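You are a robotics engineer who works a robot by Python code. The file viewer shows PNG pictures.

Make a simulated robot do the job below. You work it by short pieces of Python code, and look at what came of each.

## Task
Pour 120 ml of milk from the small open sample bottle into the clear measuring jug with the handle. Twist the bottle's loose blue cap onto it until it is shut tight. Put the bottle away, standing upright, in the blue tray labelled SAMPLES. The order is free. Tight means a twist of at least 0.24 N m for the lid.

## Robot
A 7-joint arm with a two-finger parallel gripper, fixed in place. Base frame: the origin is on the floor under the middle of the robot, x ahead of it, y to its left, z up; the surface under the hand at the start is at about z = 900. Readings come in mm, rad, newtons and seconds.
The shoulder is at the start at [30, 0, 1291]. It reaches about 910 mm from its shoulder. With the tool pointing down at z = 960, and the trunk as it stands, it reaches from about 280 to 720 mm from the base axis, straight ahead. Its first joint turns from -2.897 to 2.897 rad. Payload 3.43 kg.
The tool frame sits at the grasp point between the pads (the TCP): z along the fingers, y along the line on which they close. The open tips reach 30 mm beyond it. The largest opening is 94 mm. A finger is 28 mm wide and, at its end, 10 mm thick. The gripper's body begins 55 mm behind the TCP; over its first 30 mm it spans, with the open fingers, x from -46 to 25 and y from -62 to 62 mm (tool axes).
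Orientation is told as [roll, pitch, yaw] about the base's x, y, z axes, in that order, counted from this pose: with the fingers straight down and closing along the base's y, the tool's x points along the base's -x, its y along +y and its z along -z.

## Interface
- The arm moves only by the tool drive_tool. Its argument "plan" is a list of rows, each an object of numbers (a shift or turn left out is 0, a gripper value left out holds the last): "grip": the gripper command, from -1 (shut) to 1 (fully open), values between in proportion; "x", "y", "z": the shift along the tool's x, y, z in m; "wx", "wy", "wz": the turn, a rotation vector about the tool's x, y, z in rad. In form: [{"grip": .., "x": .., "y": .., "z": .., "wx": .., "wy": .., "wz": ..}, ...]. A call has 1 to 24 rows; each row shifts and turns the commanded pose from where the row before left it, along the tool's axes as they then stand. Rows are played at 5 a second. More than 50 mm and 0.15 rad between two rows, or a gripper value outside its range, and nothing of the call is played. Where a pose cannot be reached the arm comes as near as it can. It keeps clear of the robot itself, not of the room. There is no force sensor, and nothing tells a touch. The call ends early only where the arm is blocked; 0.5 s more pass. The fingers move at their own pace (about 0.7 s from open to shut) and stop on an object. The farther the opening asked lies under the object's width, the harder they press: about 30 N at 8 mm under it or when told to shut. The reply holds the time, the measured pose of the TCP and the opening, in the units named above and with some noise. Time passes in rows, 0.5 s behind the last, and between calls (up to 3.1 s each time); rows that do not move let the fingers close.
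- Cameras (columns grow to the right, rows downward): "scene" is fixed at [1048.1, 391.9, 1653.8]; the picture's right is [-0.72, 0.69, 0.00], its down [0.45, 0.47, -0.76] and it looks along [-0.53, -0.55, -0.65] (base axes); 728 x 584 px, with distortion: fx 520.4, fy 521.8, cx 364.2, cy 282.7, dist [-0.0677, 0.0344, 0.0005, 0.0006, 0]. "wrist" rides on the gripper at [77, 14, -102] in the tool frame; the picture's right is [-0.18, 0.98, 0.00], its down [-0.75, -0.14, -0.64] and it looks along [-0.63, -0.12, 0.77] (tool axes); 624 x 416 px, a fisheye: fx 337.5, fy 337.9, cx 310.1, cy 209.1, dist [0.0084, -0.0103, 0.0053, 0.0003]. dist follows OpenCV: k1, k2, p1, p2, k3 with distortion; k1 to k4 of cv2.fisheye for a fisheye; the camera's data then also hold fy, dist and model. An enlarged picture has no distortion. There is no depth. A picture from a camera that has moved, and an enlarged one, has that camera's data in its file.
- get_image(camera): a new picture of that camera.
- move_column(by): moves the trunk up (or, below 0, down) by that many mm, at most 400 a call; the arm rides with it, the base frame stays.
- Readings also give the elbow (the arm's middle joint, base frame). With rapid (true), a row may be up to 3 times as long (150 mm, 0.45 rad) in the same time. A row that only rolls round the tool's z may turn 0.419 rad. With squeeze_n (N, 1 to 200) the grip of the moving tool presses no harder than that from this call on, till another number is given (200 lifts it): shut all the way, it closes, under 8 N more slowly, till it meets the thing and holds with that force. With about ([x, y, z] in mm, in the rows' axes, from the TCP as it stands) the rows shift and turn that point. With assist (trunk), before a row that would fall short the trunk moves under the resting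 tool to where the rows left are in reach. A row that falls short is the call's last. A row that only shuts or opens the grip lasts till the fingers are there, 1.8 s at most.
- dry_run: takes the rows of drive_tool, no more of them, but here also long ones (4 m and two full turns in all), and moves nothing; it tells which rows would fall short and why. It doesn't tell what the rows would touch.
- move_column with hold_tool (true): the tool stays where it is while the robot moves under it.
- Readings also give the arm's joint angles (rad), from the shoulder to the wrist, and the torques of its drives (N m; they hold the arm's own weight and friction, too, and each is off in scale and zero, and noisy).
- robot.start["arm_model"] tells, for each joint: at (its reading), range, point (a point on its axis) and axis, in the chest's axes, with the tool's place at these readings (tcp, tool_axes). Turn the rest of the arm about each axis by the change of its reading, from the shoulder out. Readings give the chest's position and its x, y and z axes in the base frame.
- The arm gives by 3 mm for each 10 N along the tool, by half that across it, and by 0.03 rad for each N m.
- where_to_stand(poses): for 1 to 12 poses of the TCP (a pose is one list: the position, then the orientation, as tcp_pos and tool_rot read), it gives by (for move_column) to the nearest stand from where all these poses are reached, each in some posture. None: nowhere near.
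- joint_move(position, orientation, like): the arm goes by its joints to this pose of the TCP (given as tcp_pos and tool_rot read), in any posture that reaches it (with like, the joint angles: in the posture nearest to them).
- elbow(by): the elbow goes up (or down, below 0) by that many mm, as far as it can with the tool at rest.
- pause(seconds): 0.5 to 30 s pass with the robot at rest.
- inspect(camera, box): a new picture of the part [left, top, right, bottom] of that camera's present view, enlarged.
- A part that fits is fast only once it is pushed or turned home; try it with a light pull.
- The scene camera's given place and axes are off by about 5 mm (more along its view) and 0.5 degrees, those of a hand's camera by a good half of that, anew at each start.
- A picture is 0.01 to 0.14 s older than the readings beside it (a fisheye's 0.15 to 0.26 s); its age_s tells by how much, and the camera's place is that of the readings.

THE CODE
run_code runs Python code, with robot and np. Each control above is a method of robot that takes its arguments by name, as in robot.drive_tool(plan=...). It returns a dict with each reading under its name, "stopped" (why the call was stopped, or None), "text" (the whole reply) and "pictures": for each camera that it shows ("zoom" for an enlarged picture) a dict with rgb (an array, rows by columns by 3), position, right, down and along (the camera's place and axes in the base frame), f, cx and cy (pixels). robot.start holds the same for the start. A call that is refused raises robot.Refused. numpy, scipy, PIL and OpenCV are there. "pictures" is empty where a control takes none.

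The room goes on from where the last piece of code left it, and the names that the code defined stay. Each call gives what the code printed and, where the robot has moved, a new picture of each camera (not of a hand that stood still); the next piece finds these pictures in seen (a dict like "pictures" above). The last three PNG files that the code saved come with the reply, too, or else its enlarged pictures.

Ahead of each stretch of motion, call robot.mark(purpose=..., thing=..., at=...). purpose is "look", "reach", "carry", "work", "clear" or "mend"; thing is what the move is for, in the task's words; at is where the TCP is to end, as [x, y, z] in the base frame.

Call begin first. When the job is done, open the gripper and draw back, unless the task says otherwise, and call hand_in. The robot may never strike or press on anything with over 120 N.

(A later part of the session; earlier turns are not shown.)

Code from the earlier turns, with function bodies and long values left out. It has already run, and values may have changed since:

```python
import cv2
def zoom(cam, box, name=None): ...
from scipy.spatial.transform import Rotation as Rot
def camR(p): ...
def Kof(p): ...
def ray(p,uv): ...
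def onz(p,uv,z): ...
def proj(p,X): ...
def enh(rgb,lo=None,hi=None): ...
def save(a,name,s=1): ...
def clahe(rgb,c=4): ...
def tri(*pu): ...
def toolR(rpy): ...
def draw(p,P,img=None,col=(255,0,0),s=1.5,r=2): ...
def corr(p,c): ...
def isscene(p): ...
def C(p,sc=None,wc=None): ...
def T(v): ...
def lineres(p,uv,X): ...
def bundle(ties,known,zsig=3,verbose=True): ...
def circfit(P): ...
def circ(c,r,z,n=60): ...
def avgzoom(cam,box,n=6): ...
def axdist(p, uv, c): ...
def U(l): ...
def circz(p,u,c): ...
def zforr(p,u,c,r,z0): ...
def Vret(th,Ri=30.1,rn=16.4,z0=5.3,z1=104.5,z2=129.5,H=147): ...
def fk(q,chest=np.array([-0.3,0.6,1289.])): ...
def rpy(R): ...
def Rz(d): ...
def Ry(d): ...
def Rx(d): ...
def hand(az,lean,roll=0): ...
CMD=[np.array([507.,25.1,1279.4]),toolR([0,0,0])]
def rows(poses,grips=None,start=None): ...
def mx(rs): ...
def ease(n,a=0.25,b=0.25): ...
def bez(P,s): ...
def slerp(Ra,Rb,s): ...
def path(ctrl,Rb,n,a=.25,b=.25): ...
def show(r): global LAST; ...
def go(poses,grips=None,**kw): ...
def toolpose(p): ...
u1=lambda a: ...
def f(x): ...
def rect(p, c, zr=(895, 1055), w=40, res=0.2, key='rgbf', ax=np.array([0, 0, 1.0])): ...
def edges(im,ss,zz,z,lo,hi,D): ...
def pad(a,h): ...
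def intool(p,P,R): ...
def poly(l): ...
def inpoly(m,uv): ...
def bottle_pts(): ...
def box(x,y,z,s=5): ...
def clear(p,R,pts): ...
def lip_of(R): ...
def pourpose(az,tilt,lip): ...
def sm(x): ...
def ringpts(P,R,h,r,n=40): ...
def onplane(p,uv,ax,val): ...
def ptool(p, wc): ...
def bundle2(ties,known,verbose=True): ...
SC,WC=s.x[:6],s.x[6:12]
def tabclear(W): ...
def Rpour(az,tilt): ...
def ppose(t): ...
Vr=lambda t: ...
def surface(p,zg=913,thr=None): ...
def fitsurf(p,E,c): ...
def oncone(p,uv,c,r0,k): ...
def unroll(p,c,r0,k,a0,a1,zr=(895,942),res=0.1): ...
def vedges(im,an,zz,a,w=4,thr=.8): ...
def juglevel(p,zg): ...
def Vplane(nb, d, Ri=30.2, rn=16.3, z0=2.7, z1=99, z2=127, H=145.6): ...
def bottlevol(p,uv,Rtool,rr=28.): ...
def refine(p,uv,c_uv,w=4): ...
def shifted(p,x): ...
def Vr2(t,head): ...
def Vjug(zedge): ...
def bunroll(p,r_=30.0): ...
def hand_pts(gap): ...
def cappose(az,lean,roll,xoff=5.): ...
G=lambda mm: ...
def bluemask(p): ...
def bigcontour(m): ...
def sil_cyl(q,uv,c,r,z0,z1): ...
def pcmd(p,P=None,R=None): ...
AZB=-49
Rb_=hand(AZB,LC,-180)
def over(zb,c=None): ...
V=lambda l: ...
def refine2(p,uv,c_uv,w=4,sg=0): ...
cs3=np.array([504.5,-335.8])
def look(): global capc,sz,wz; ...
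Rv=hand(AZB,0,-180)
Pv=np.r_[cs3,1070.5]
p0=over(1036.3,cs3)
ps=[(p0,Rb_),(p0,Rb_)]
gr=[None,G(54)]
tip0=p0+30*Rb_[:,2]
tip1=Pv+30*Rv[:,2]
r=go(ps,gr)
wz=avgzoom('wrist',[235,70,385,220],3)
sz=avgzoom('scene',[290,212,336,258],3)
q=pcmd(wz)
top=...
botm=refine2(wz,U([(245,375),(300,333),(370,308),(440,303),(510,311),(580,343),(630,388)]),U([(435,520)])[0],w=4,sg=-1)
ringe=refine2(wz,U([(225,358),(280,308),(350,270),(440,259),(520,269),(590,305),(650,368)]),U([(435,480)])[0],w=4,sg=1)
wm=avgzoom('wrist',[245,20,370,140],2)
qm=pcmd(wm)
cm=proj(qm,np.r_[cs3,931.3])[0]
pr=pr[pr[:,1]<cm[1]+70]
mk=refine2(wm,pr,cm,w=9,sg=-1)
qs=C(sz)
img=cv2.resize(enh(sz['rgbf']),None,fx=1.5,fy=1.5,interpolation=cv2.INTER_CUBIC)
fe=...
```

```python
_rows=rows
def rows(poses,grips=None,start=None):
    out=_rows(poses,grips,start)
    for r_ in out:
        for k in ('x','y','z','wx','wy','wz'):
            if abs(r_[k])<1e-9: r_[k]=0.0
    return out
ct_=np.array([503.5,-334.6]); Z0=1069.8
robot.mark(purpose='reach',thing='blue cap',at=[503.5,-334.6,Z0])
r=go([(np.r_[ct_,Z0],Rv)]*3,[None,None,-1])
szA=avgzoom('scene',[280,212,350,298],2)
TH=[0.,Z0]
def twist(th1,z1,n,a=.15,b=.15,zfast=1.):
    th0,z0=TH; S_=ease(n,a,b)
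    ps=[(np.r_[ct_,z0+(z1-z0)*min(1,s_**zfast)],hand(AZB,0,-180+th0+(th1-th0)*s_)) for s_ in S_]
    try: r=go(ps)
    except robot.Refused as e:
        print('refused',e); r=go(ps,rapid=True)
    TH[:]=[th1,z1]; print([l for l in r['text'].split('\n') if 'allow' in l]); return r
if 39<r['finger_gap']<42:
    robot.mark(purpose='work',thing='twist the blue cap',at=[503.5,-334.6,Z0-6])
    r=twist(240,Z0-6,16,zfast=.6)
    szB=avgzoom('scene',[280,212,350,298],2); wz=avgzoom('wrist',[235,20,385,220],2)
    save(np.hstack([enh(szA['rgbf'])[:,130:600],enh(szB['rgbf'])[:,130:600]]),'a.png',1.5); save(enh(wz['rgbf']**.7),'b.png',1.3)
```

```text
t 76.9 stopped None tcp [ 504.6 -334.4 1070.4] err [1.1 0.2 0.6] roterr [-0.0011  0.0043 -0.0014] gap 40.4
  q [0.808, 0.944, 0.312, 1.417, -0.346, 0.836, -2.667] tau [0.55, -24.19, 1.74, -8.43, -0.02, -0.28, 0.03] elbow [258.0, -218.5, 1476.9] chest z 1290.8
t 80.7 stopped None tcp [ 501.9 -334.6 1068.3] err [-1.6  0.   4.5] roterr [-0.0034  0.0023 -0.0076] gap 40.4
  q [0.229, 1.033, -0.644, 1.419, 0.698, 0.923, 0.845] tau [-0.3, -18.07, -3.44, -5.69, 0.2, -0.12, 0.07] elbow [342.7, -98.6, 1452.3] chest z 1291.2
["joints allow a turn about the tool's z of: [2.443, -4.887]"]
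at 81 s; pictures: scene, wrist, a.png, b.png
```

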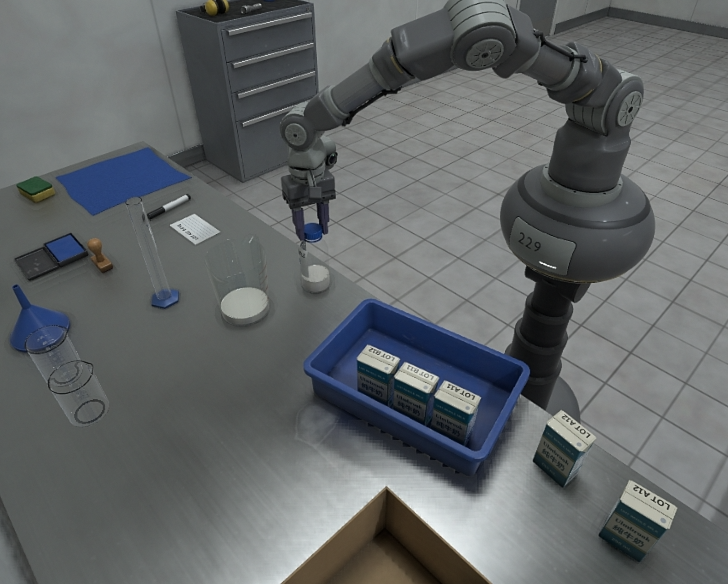

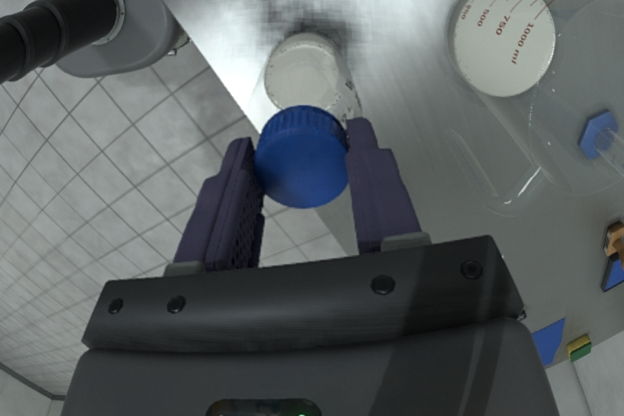

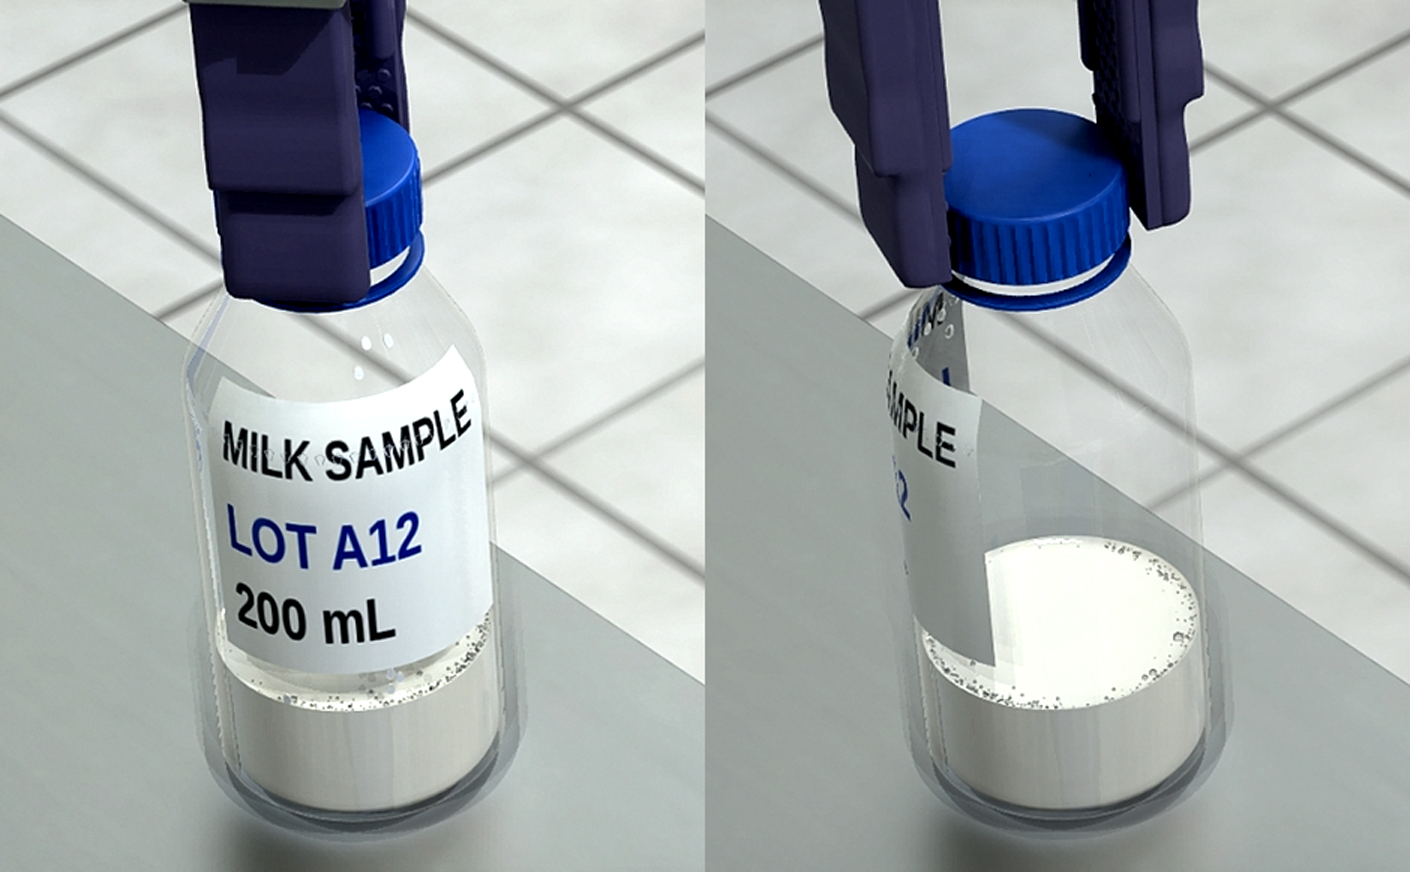

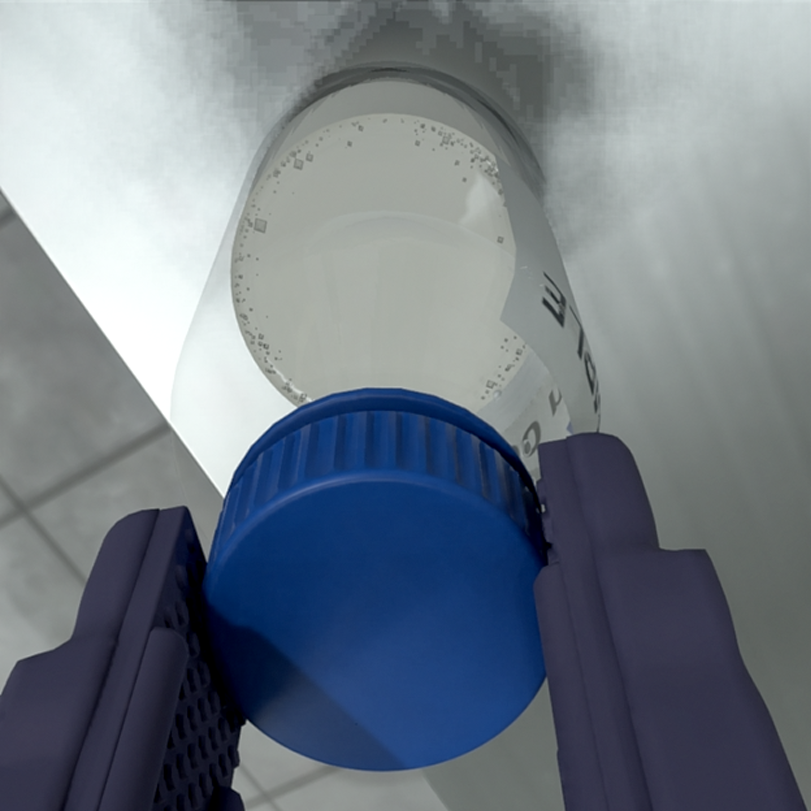

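```python
def capgap(p=None,name=None):
    p=p or avgzoom('scene',[296,218,332,250],3)
    im,an,zz=unroll(p,np.array([503.6,-334.9]),20.7,0,-20,130,zr=(1022,1056),res=.05)
    if name: save(enh(im),name)
    return p,im,an,zz
p,im,an,zz=capgap(name='a.png')
for a in (45,60,75,90): print(a,vedges(im,an,zz,a,3,.25))
p,im2,an,zz=capgap(sz)
for a in (85,95): print('before',a,vedges(im2,an,zz,a,3,.25))
def jac(q):
    p,R,P=fk(q); J=[]
    for i in range(7):
        d=np.array(q,float); d[i]+=1e-5; p2,R2,_=fk(d); J.append(np.r_[(p2-p)/1e-5/1000,Rot.from_matrix(R2@R.T).as_rotvec()/1e-5])
    return np.array(J).T
print(jac(LAST['joint angles']).round(2))
def labelview(p,name):
    im,an,zz=unroll(p,np.array([503.6,-334.9]),31.7,0,-30,140,zr=(925,1015),res=.2); return enh(im)
save(np.vstack([labelview(szA,0),labelview(szB,0)]),'b.png')
```

```text
45 [(1052.9, 0.3), (1052.6, 0.3), (1052.2, -0.4), (1051.4, -0.7), (1051.2, -0.7), (1050.6, -0.5), (1037.4, 0.4), (1037.1, -0.6), (1036.4, 8.0), (1035.9, -1.2), (1034.6, 1.0), (1033.9, -11.8), (1033.4, 3.0), (1032.7, 0.4), (1031.7, 1.8), (1031.2, -1.2), (1030.7, -1.2), (1030.0, 7.2), (1029.4, -1.7), (1028.6, -0.6), (1028.3, -0.4), (1027.9, -0.3), (1026.4, 0.5), (1026.0, 0.5), (1025.7, 0.5), (1025.4, 0.6), (1025.0, 0.5), (1024.6, 0.5), (1024.0, 0.4)]
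60 [(1052.6, 2.0), (1052.1, -0.4), (1051.4, -1.3), (1037.3, 0.4), (1036.9, -1.1), (1036.4, 10.1), (1035.9, -1.0), (1034.4, 1.4), (1033.8, -12.3), (1033.3, 1.3), (1032.9, 0.5), (1031.7, 2.8), (1031.1, -1.4), (1030.5, -1.2), (1029.9, 10.2), (1029.4, -0.9), (1025.7, -0.3), (1025.3, -0.4), (1025.0, -0.5), (1024.3, -0.5), (1024.0, -0.5), (1023.8, -0.5), (1023.4, -0.5), (1022.7, -0.3)]
75 [(1052.1, 2.8), (1051.6, -2.9), (1050.1, -0.5), (1037.1, 0.5), (1036.8, -0.9), (1036.3, 10.1), (1035.7, -1.2), (1034.4, 1.1), (1033.9, -11.6), (1033.3, 1.5), (1032.6, 0.4), (1031.5, 2.8), (1030.9, -2.5), (1030.3, -1.2), (1029.8, 10.0), (1029.3, -1.1)]
90 [(1052.5, 1.2), (1051.9, 0.8), (1051.2, -1.4), (1050.0, -0.3), (1037.0, 0.5), (1036.7, -0.9), (1036.1, 9.0), (1035.6, -1.0), (1034.7, 1.1), (1034.1, -11.7), (1033.6, 1.3), (1032.9, 0.6), (1031.5, 1.8), (1030.7, -1.2), (1030.2, -1.1), (1029.7, 9.8), (1029.1, -1.1), (1028.6, 0.4), (1028.0, -0.4)]
before 85 [(1054.3, 2.2), (1053.8, -1.8), (1053.0, -2.3), (1051.6, -0.4), (1039.4, 0.3), (1038.7, 0.4), (1038.3, -1.2), (1037.8, 10.4), (1037.2, -1.2), (1034.5, 1.0), (1034.0, -11.0), (1033.4, 1.4), (1032.6, 0.4), (1031.6, 1.8), (1030.7, -1.5), (1030.2, -1.1), (1029.7, 10.2), (1029.2, -1.3), (1028.7, 0.4), (1028.0, -0.3)]
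before 95 [(1054.3, 2.9), (1053.8, -2.9), (1052.8, -1.4), (1038.7, 0.6), (1038.3, -0.9), (1037.8, 8.9), (1037.2, -1.1), (1035.2, 0.6), (1034.4, -9.1), (1033.8, 1.4), (1033.1, 0.3), (1031.7, 1.5), (1031.1, -0.3), (1030.7, -0.6), (1030.2, -1.3), (1029.7, 9.4), (1029.1, -1.0), (1028.8, 0.3)]
[[-0.34 -0.22  0.22 -0.4   0.14 -0.1   0.  ]
 [-0.47  0.05  0.43  0.1   0.08  0.18 -0.  ]
 [-0.   -0.54 -0.19 -0.23 -0.   -0.    0.  ]
 [ 0.    0.23  0.84  0.48  0.39  0.87 -0.  ]
 [ 0.    0.97 -0.2   0.71 -0.7   0.49 -0.  ]
 [-1.    0.    0.51 -0.52 -0.6  -0.   -1.  ]]
at 81 s; pictures: a.png, b.png
```

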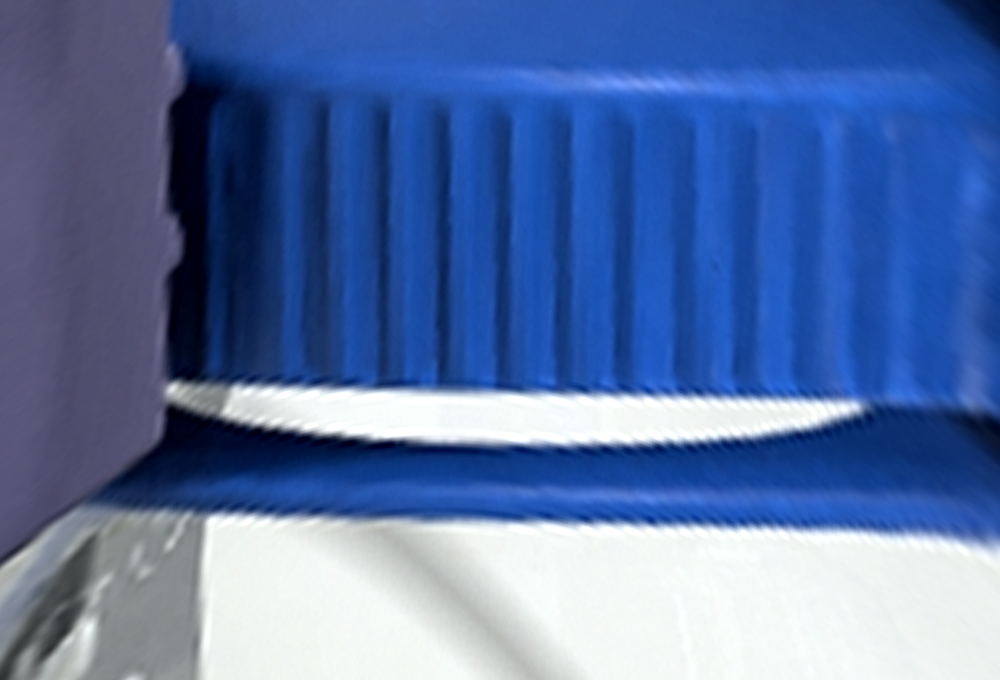

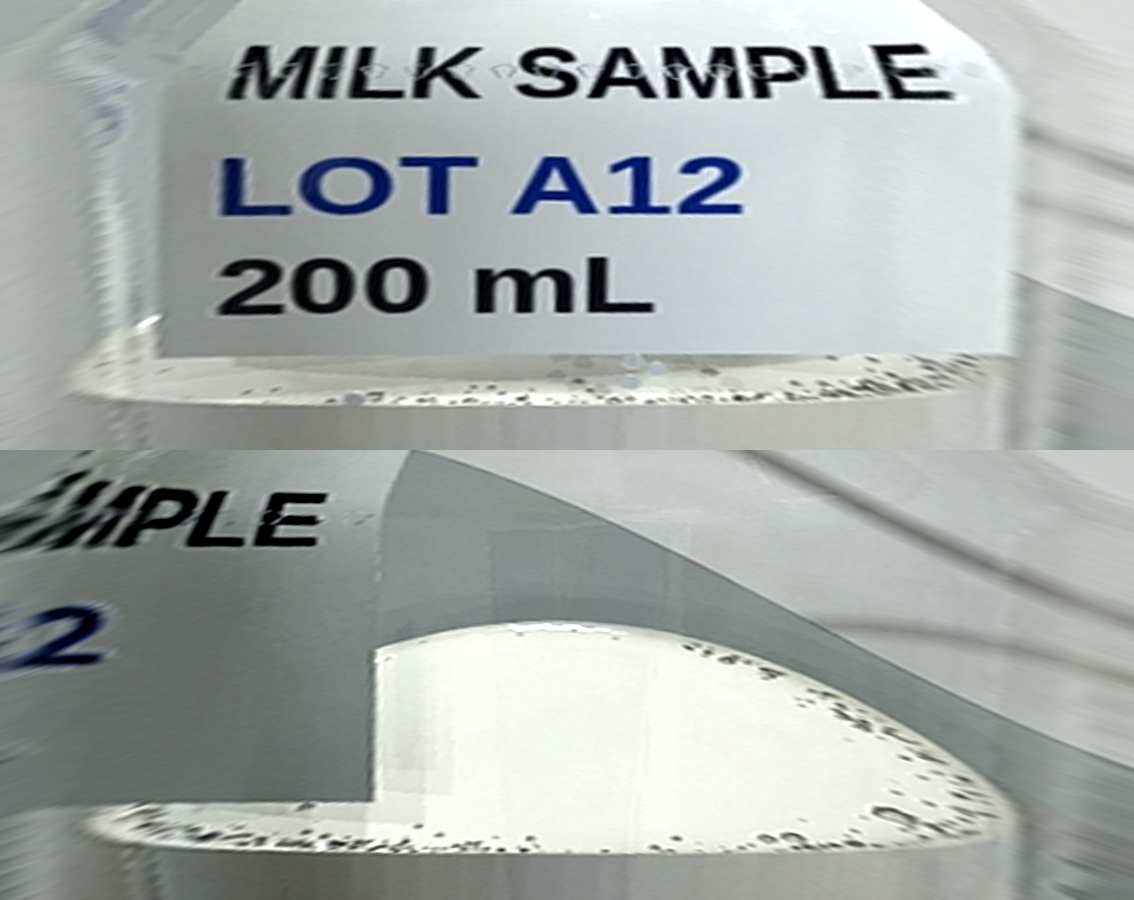

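```python
def twist(th1,zpress,n,npress=2,pitch=4.07,a=.2,b=.2,dzmax=99):
    th0,z0=TH; ps=[(np.r_[ct_,z0-zpress*(i+1)/npress],hand(AZB,0,-180+th0)) for i in range(npress)]
    for s_ in ease(n,a,b):
        th=th0+(th1-th0)*s_; ps.append((np.r_[ct_,z0-zpress-min(dzmax,(th-th0)/360*pitch)],hand(AZB,0,-180+th)))
    robot.mark(purpose='work',thing='twist the blue cap',at=ps[-1][0].round(0).tolist())
    r=go(ps); TH[:]=[th1,ps[-1][0][2]]; print([l for l in r['text'].split('\n') if 'allow' in l]); return r
r=twist(350,3.5,8)
szC=avgzoom('scene',[280,212,350,298],2); wz=avgzoom('wrist',[235,20,385,220],2)
save(np.hstack([enh(szB['rgbf'])[:,130:600],enh(szC['rgbf'])[:,130:600]]),'a.png',1.5); save(enh(wz['rgbf']**.7),'c.png',1.3)
save(np.vstack([labelview(szB,0),labelview(szC,0)]),'b.png')
p,im,an,zz=capgap()
for a in (75,90,100): print(a,vedges(im,an,zz,a,3,2))
```

```text
t 83.2 stopped None tcp [ 504.6 -333.7 1066.8] err [1.1 0.9 7.7] roterr [-0.0009  0.002   0.0031] gap 40.4
  q [0.079, 1.175, -0.955, 1.412, 1.014, 1.086, 2.599] tau [0.53, -13.97, -3.21, -3.44, 0.38, -0.53, 0.19] elbow [371.5, -53.4, 1411.7] chest z 1290.9
["joints allow a turn about the tool's z of: [0.524, -6.283]"]
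75 [(1028.3, 8.0)]
90 [(1026.9, 8.7)]
100 [(1051.1, 3.3), (1050.6, -3.6), (1034.6, 5.4), (1034.1, -7.4), (1029.2, 9.5)]
at 83 s; pictures: scene, wrist, a.png, c.png, b.png
```

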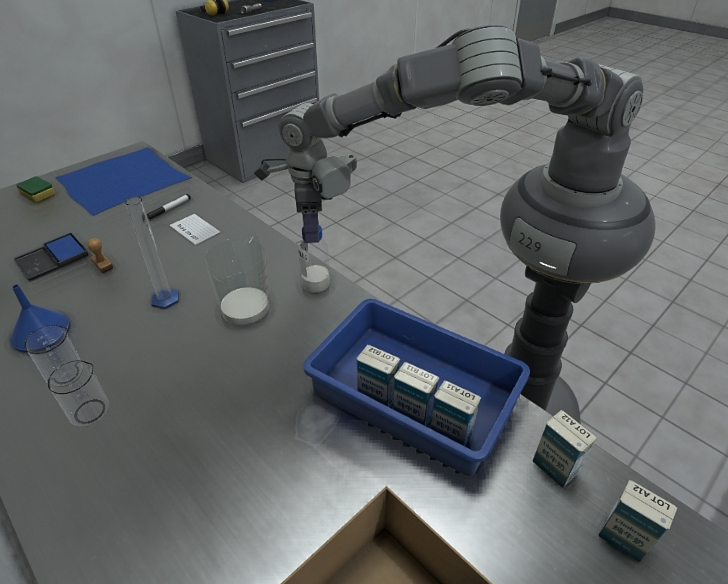

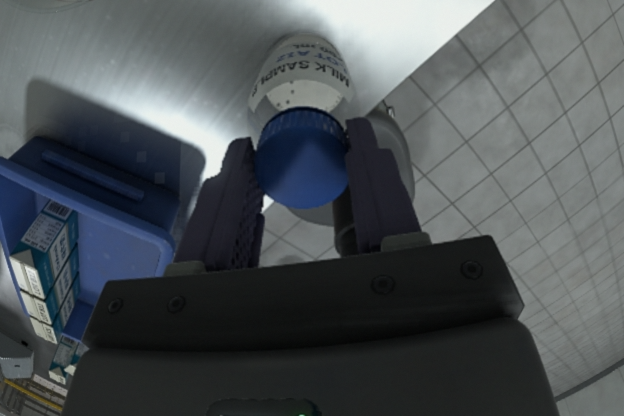

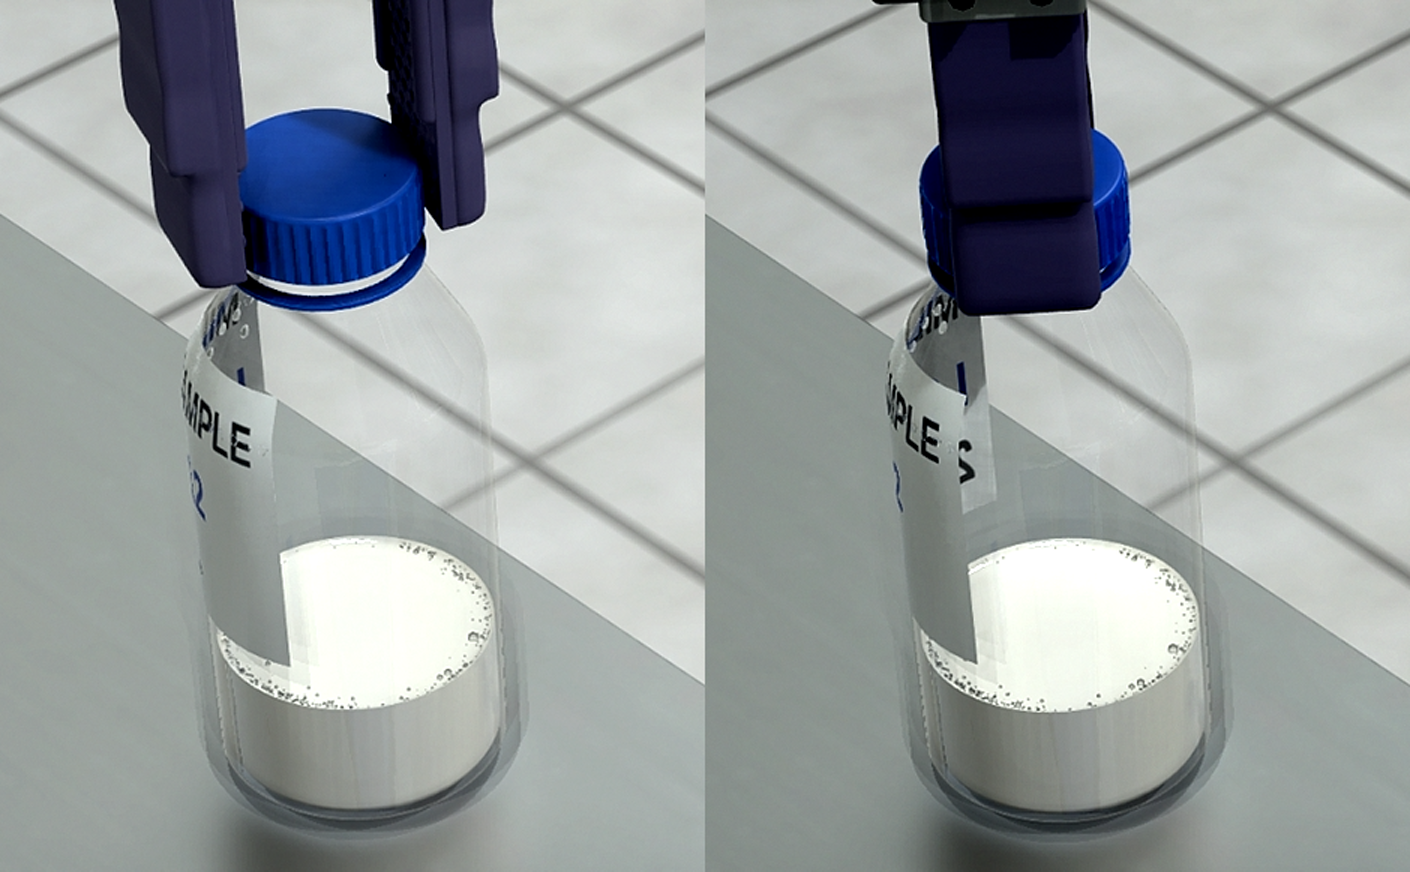

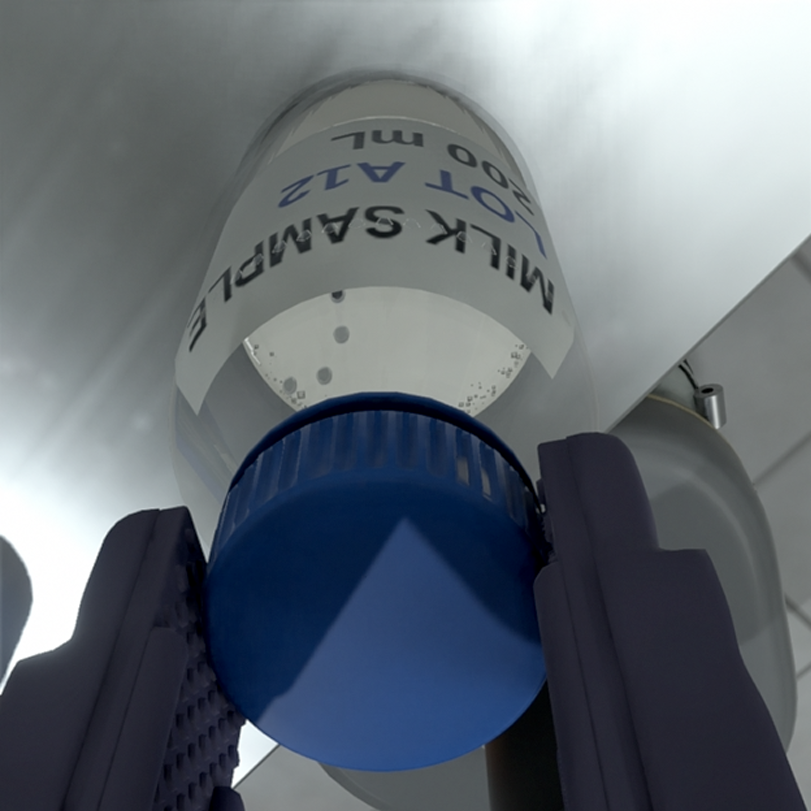

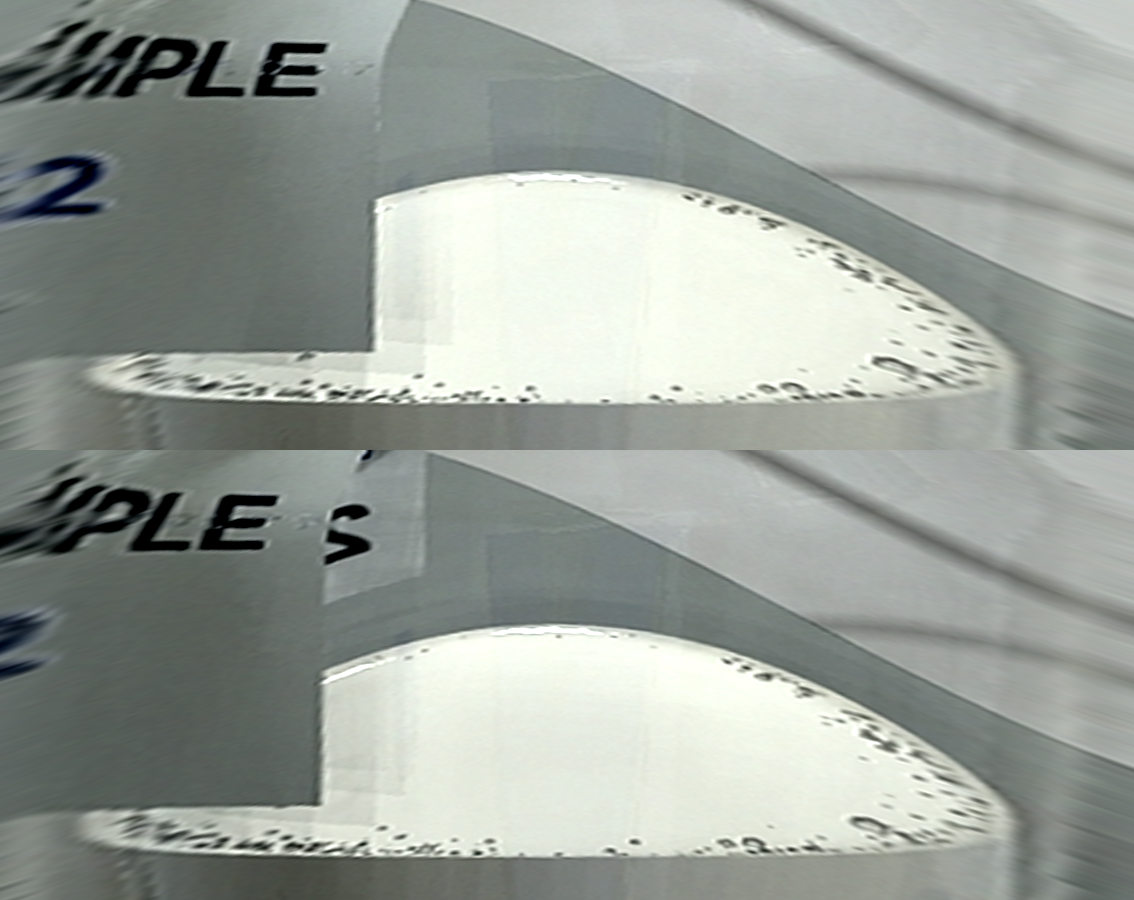

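```python
def taus(n=4):
    T_=[];P_=[]
    for i in range(n):
        r=robot.pause(seconds=0.5); T_.append(r['joint torques']); P_.append(r['tcp_pos'])
    T_=np.array(T_); print('tau',T_.mean(0).round(2),'t7',T_[:,6],'dz',(np.mean(P_,0)-CMD[0]).round(1)); return T_
taus(3)
r=twist(370,4.5,4,npress=3)
taus(3)
szD=avgzoom('scene',[280,212,350,298],2); wzD=avgzoom('wrist',[235,20,385,220],2)
save(np.hstack([enh(wz['rgbf']**.7),enh(wzD['rgbf']**.7)]),'c.png',1.2)
save(np.vstack([labelview(szC,0),labelview(szD,0)]),'b.png')
p,im,an,zz=capgap(name='a.png')
for a in (90,100,110): print(a,vedges(im,an,zz,a,3,2))
```

```text
tau [  0.68 -14.52  -3.11  -3.41   0.28  -0.59   0.16] t7 [0.17 0.18 0.12] dz [1.1 0.8 7.7]
t 86.5 stopped None tcp [ 502.3 -335.2 1066.3] err [-1.2 -0.6 12. ] roterr [-0.0045 -0.0004  0.0041] gap 40.4
  q [0.054, 1.211, -1.014, 1.414, 1.075, 1.119, 2.918] tau [0.24, -10.13, -0.55, -2.56, 0.61, -0.41, 0.25] elbow [376.3, -49.0, 1400.8] chest z 1291.2
["joints allow a turn about the tool's z of: [0.175, -6.283]"]
tau [ -0.05 -10.56  -0.5   -2.41   0.66  -0.51   0.15] t7 [0.2  0.14 0.11] dz [-1.2 -0.6 12. ]
90 [(1051.5, 2.2), (1035.0, 9.4), (1034.2, -11.8), (1031.6, 2.1), (1029.8, 9.6)]
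100 [(1051.4, 3.0), (1050.9, -2.7), (1035.0, 6.4), (1034.5, -9.3), (1031.6, 2.1), (1029.6, 9.3)]
110 [(1051.4, 3.3), (1050.8, -2.8), (1034.6, -2.4), (1029.5, 8.0)]
at 88 s; pictures: scene, wrist, c.png, b.png, a.png
```

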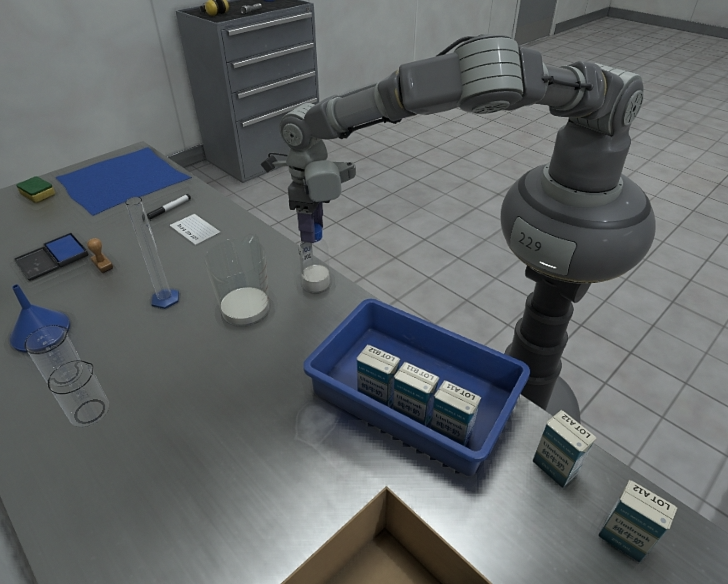

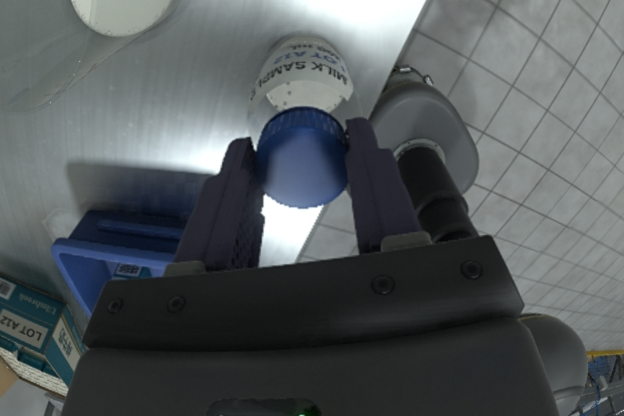

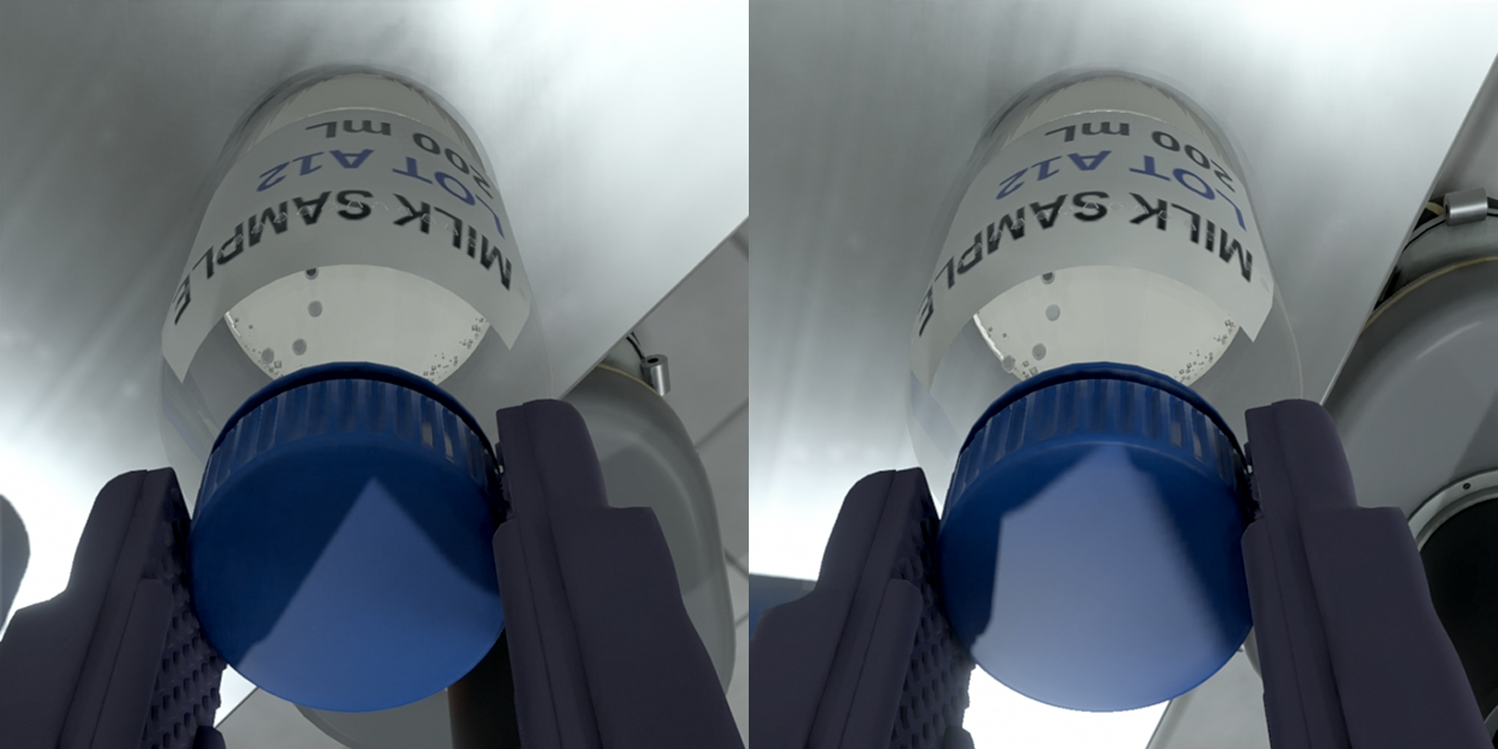

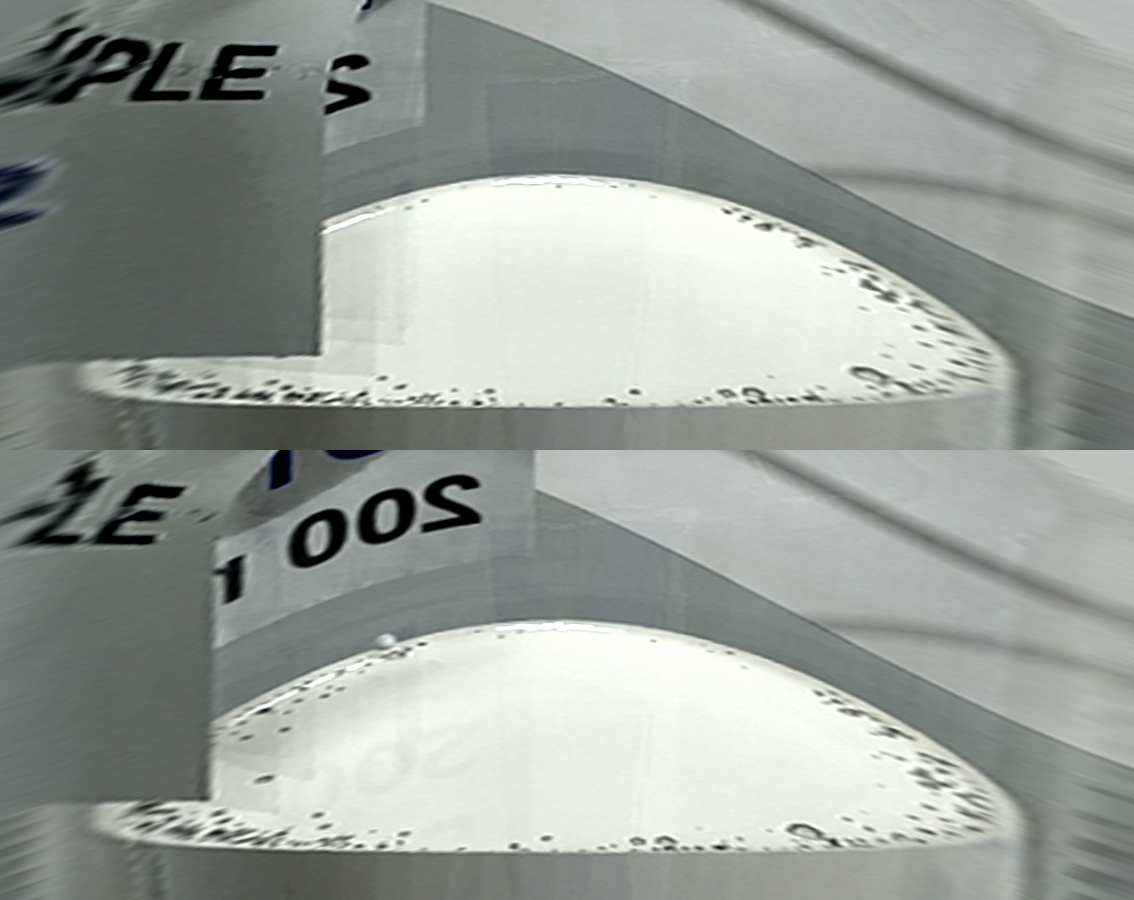

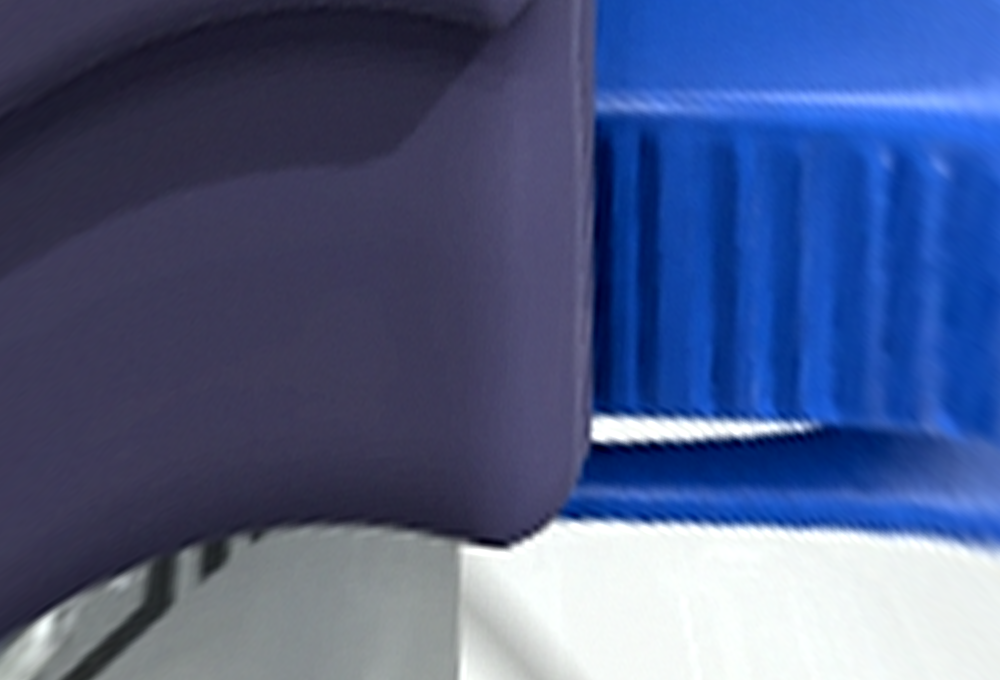

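```python
r=twist(378,3.8,3,npress=3,a=.3,b=0)
taus(2)
szE=avgzoom('scene',[280,212,350,298],2); wzE=avgzoom('wrist',[235,20,385,220],2)
save(np.hstack([enh(wzD['rgbf']**.7),enh(wzE['rgbf']**.7)]),'c.png',1.2)
def wunroll(p):
    q=ptool(p,WC); an=np.radians(np.arange(-60,60,.1)); hh=np.arange(72,112,.2); A,H=np.meshgrid(an,hh)
    X=np.stack([31.7*np.cos(A),31.7*np.sin(A),H],-1); uv=proj(q,X.reshape(-1,3)).reshape(A.shape+(2,)).astype(np.float32)
    return cv2.remap(p['rgbf'].astype(np.float32),uv[...,0],uv[...,1],cv2.INTER_CUBIC).mean(2)
A_=[wunroll(p) for p in (wz,wzD,wzE)]
save(enh(np.vstack(A_)),'a.png')
for a,b in zip(A_,A_[1:]):
    m=cv2.matchTemplate(b,a[20:150,350:850],cv2.TM_CCOEFF_NORMED); k=np.unravel_index(m.argmax(),m.shape); print('cap on bottle, deg',(350-k[1])*.1,k[0]-20,m.max())
save(np.vstack([labelview(szD,0),labelview(szE,0)]),'b.png')
```

```text
t 89.9 stopped None tcp [ 502.3 -335.6 1066.2] err [-1.2 -1.  15.8] roterr [-0.0063 -0.0005  0.0018] gap 40.4
  q [0.01, 1.293, -1.14, 1.412, 1.206, 1.204, 3.014] tau [0.37, -5.64, 1.58, -0.65, 0.54, -0.44, 0.31] elbow [383.4, -37.9, 1376.2] chest z 1292.2
["joints allow a turn about the tool's z of: [0.0, -6.283]"]
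tau [ 0.5  -5.98  1.9  -0.82  0.46 -0.4   0.21] t7 [0.25 0.17] dz [-1.2 -0.8 15.8]
cap on bottle, deg 3.2 -5 0.97788286
cap on bottle, deg 4.1000000000000005 -4 0.9885574
at 91 s; pictures: scene, wrist, c.png, a.png, b.png
```

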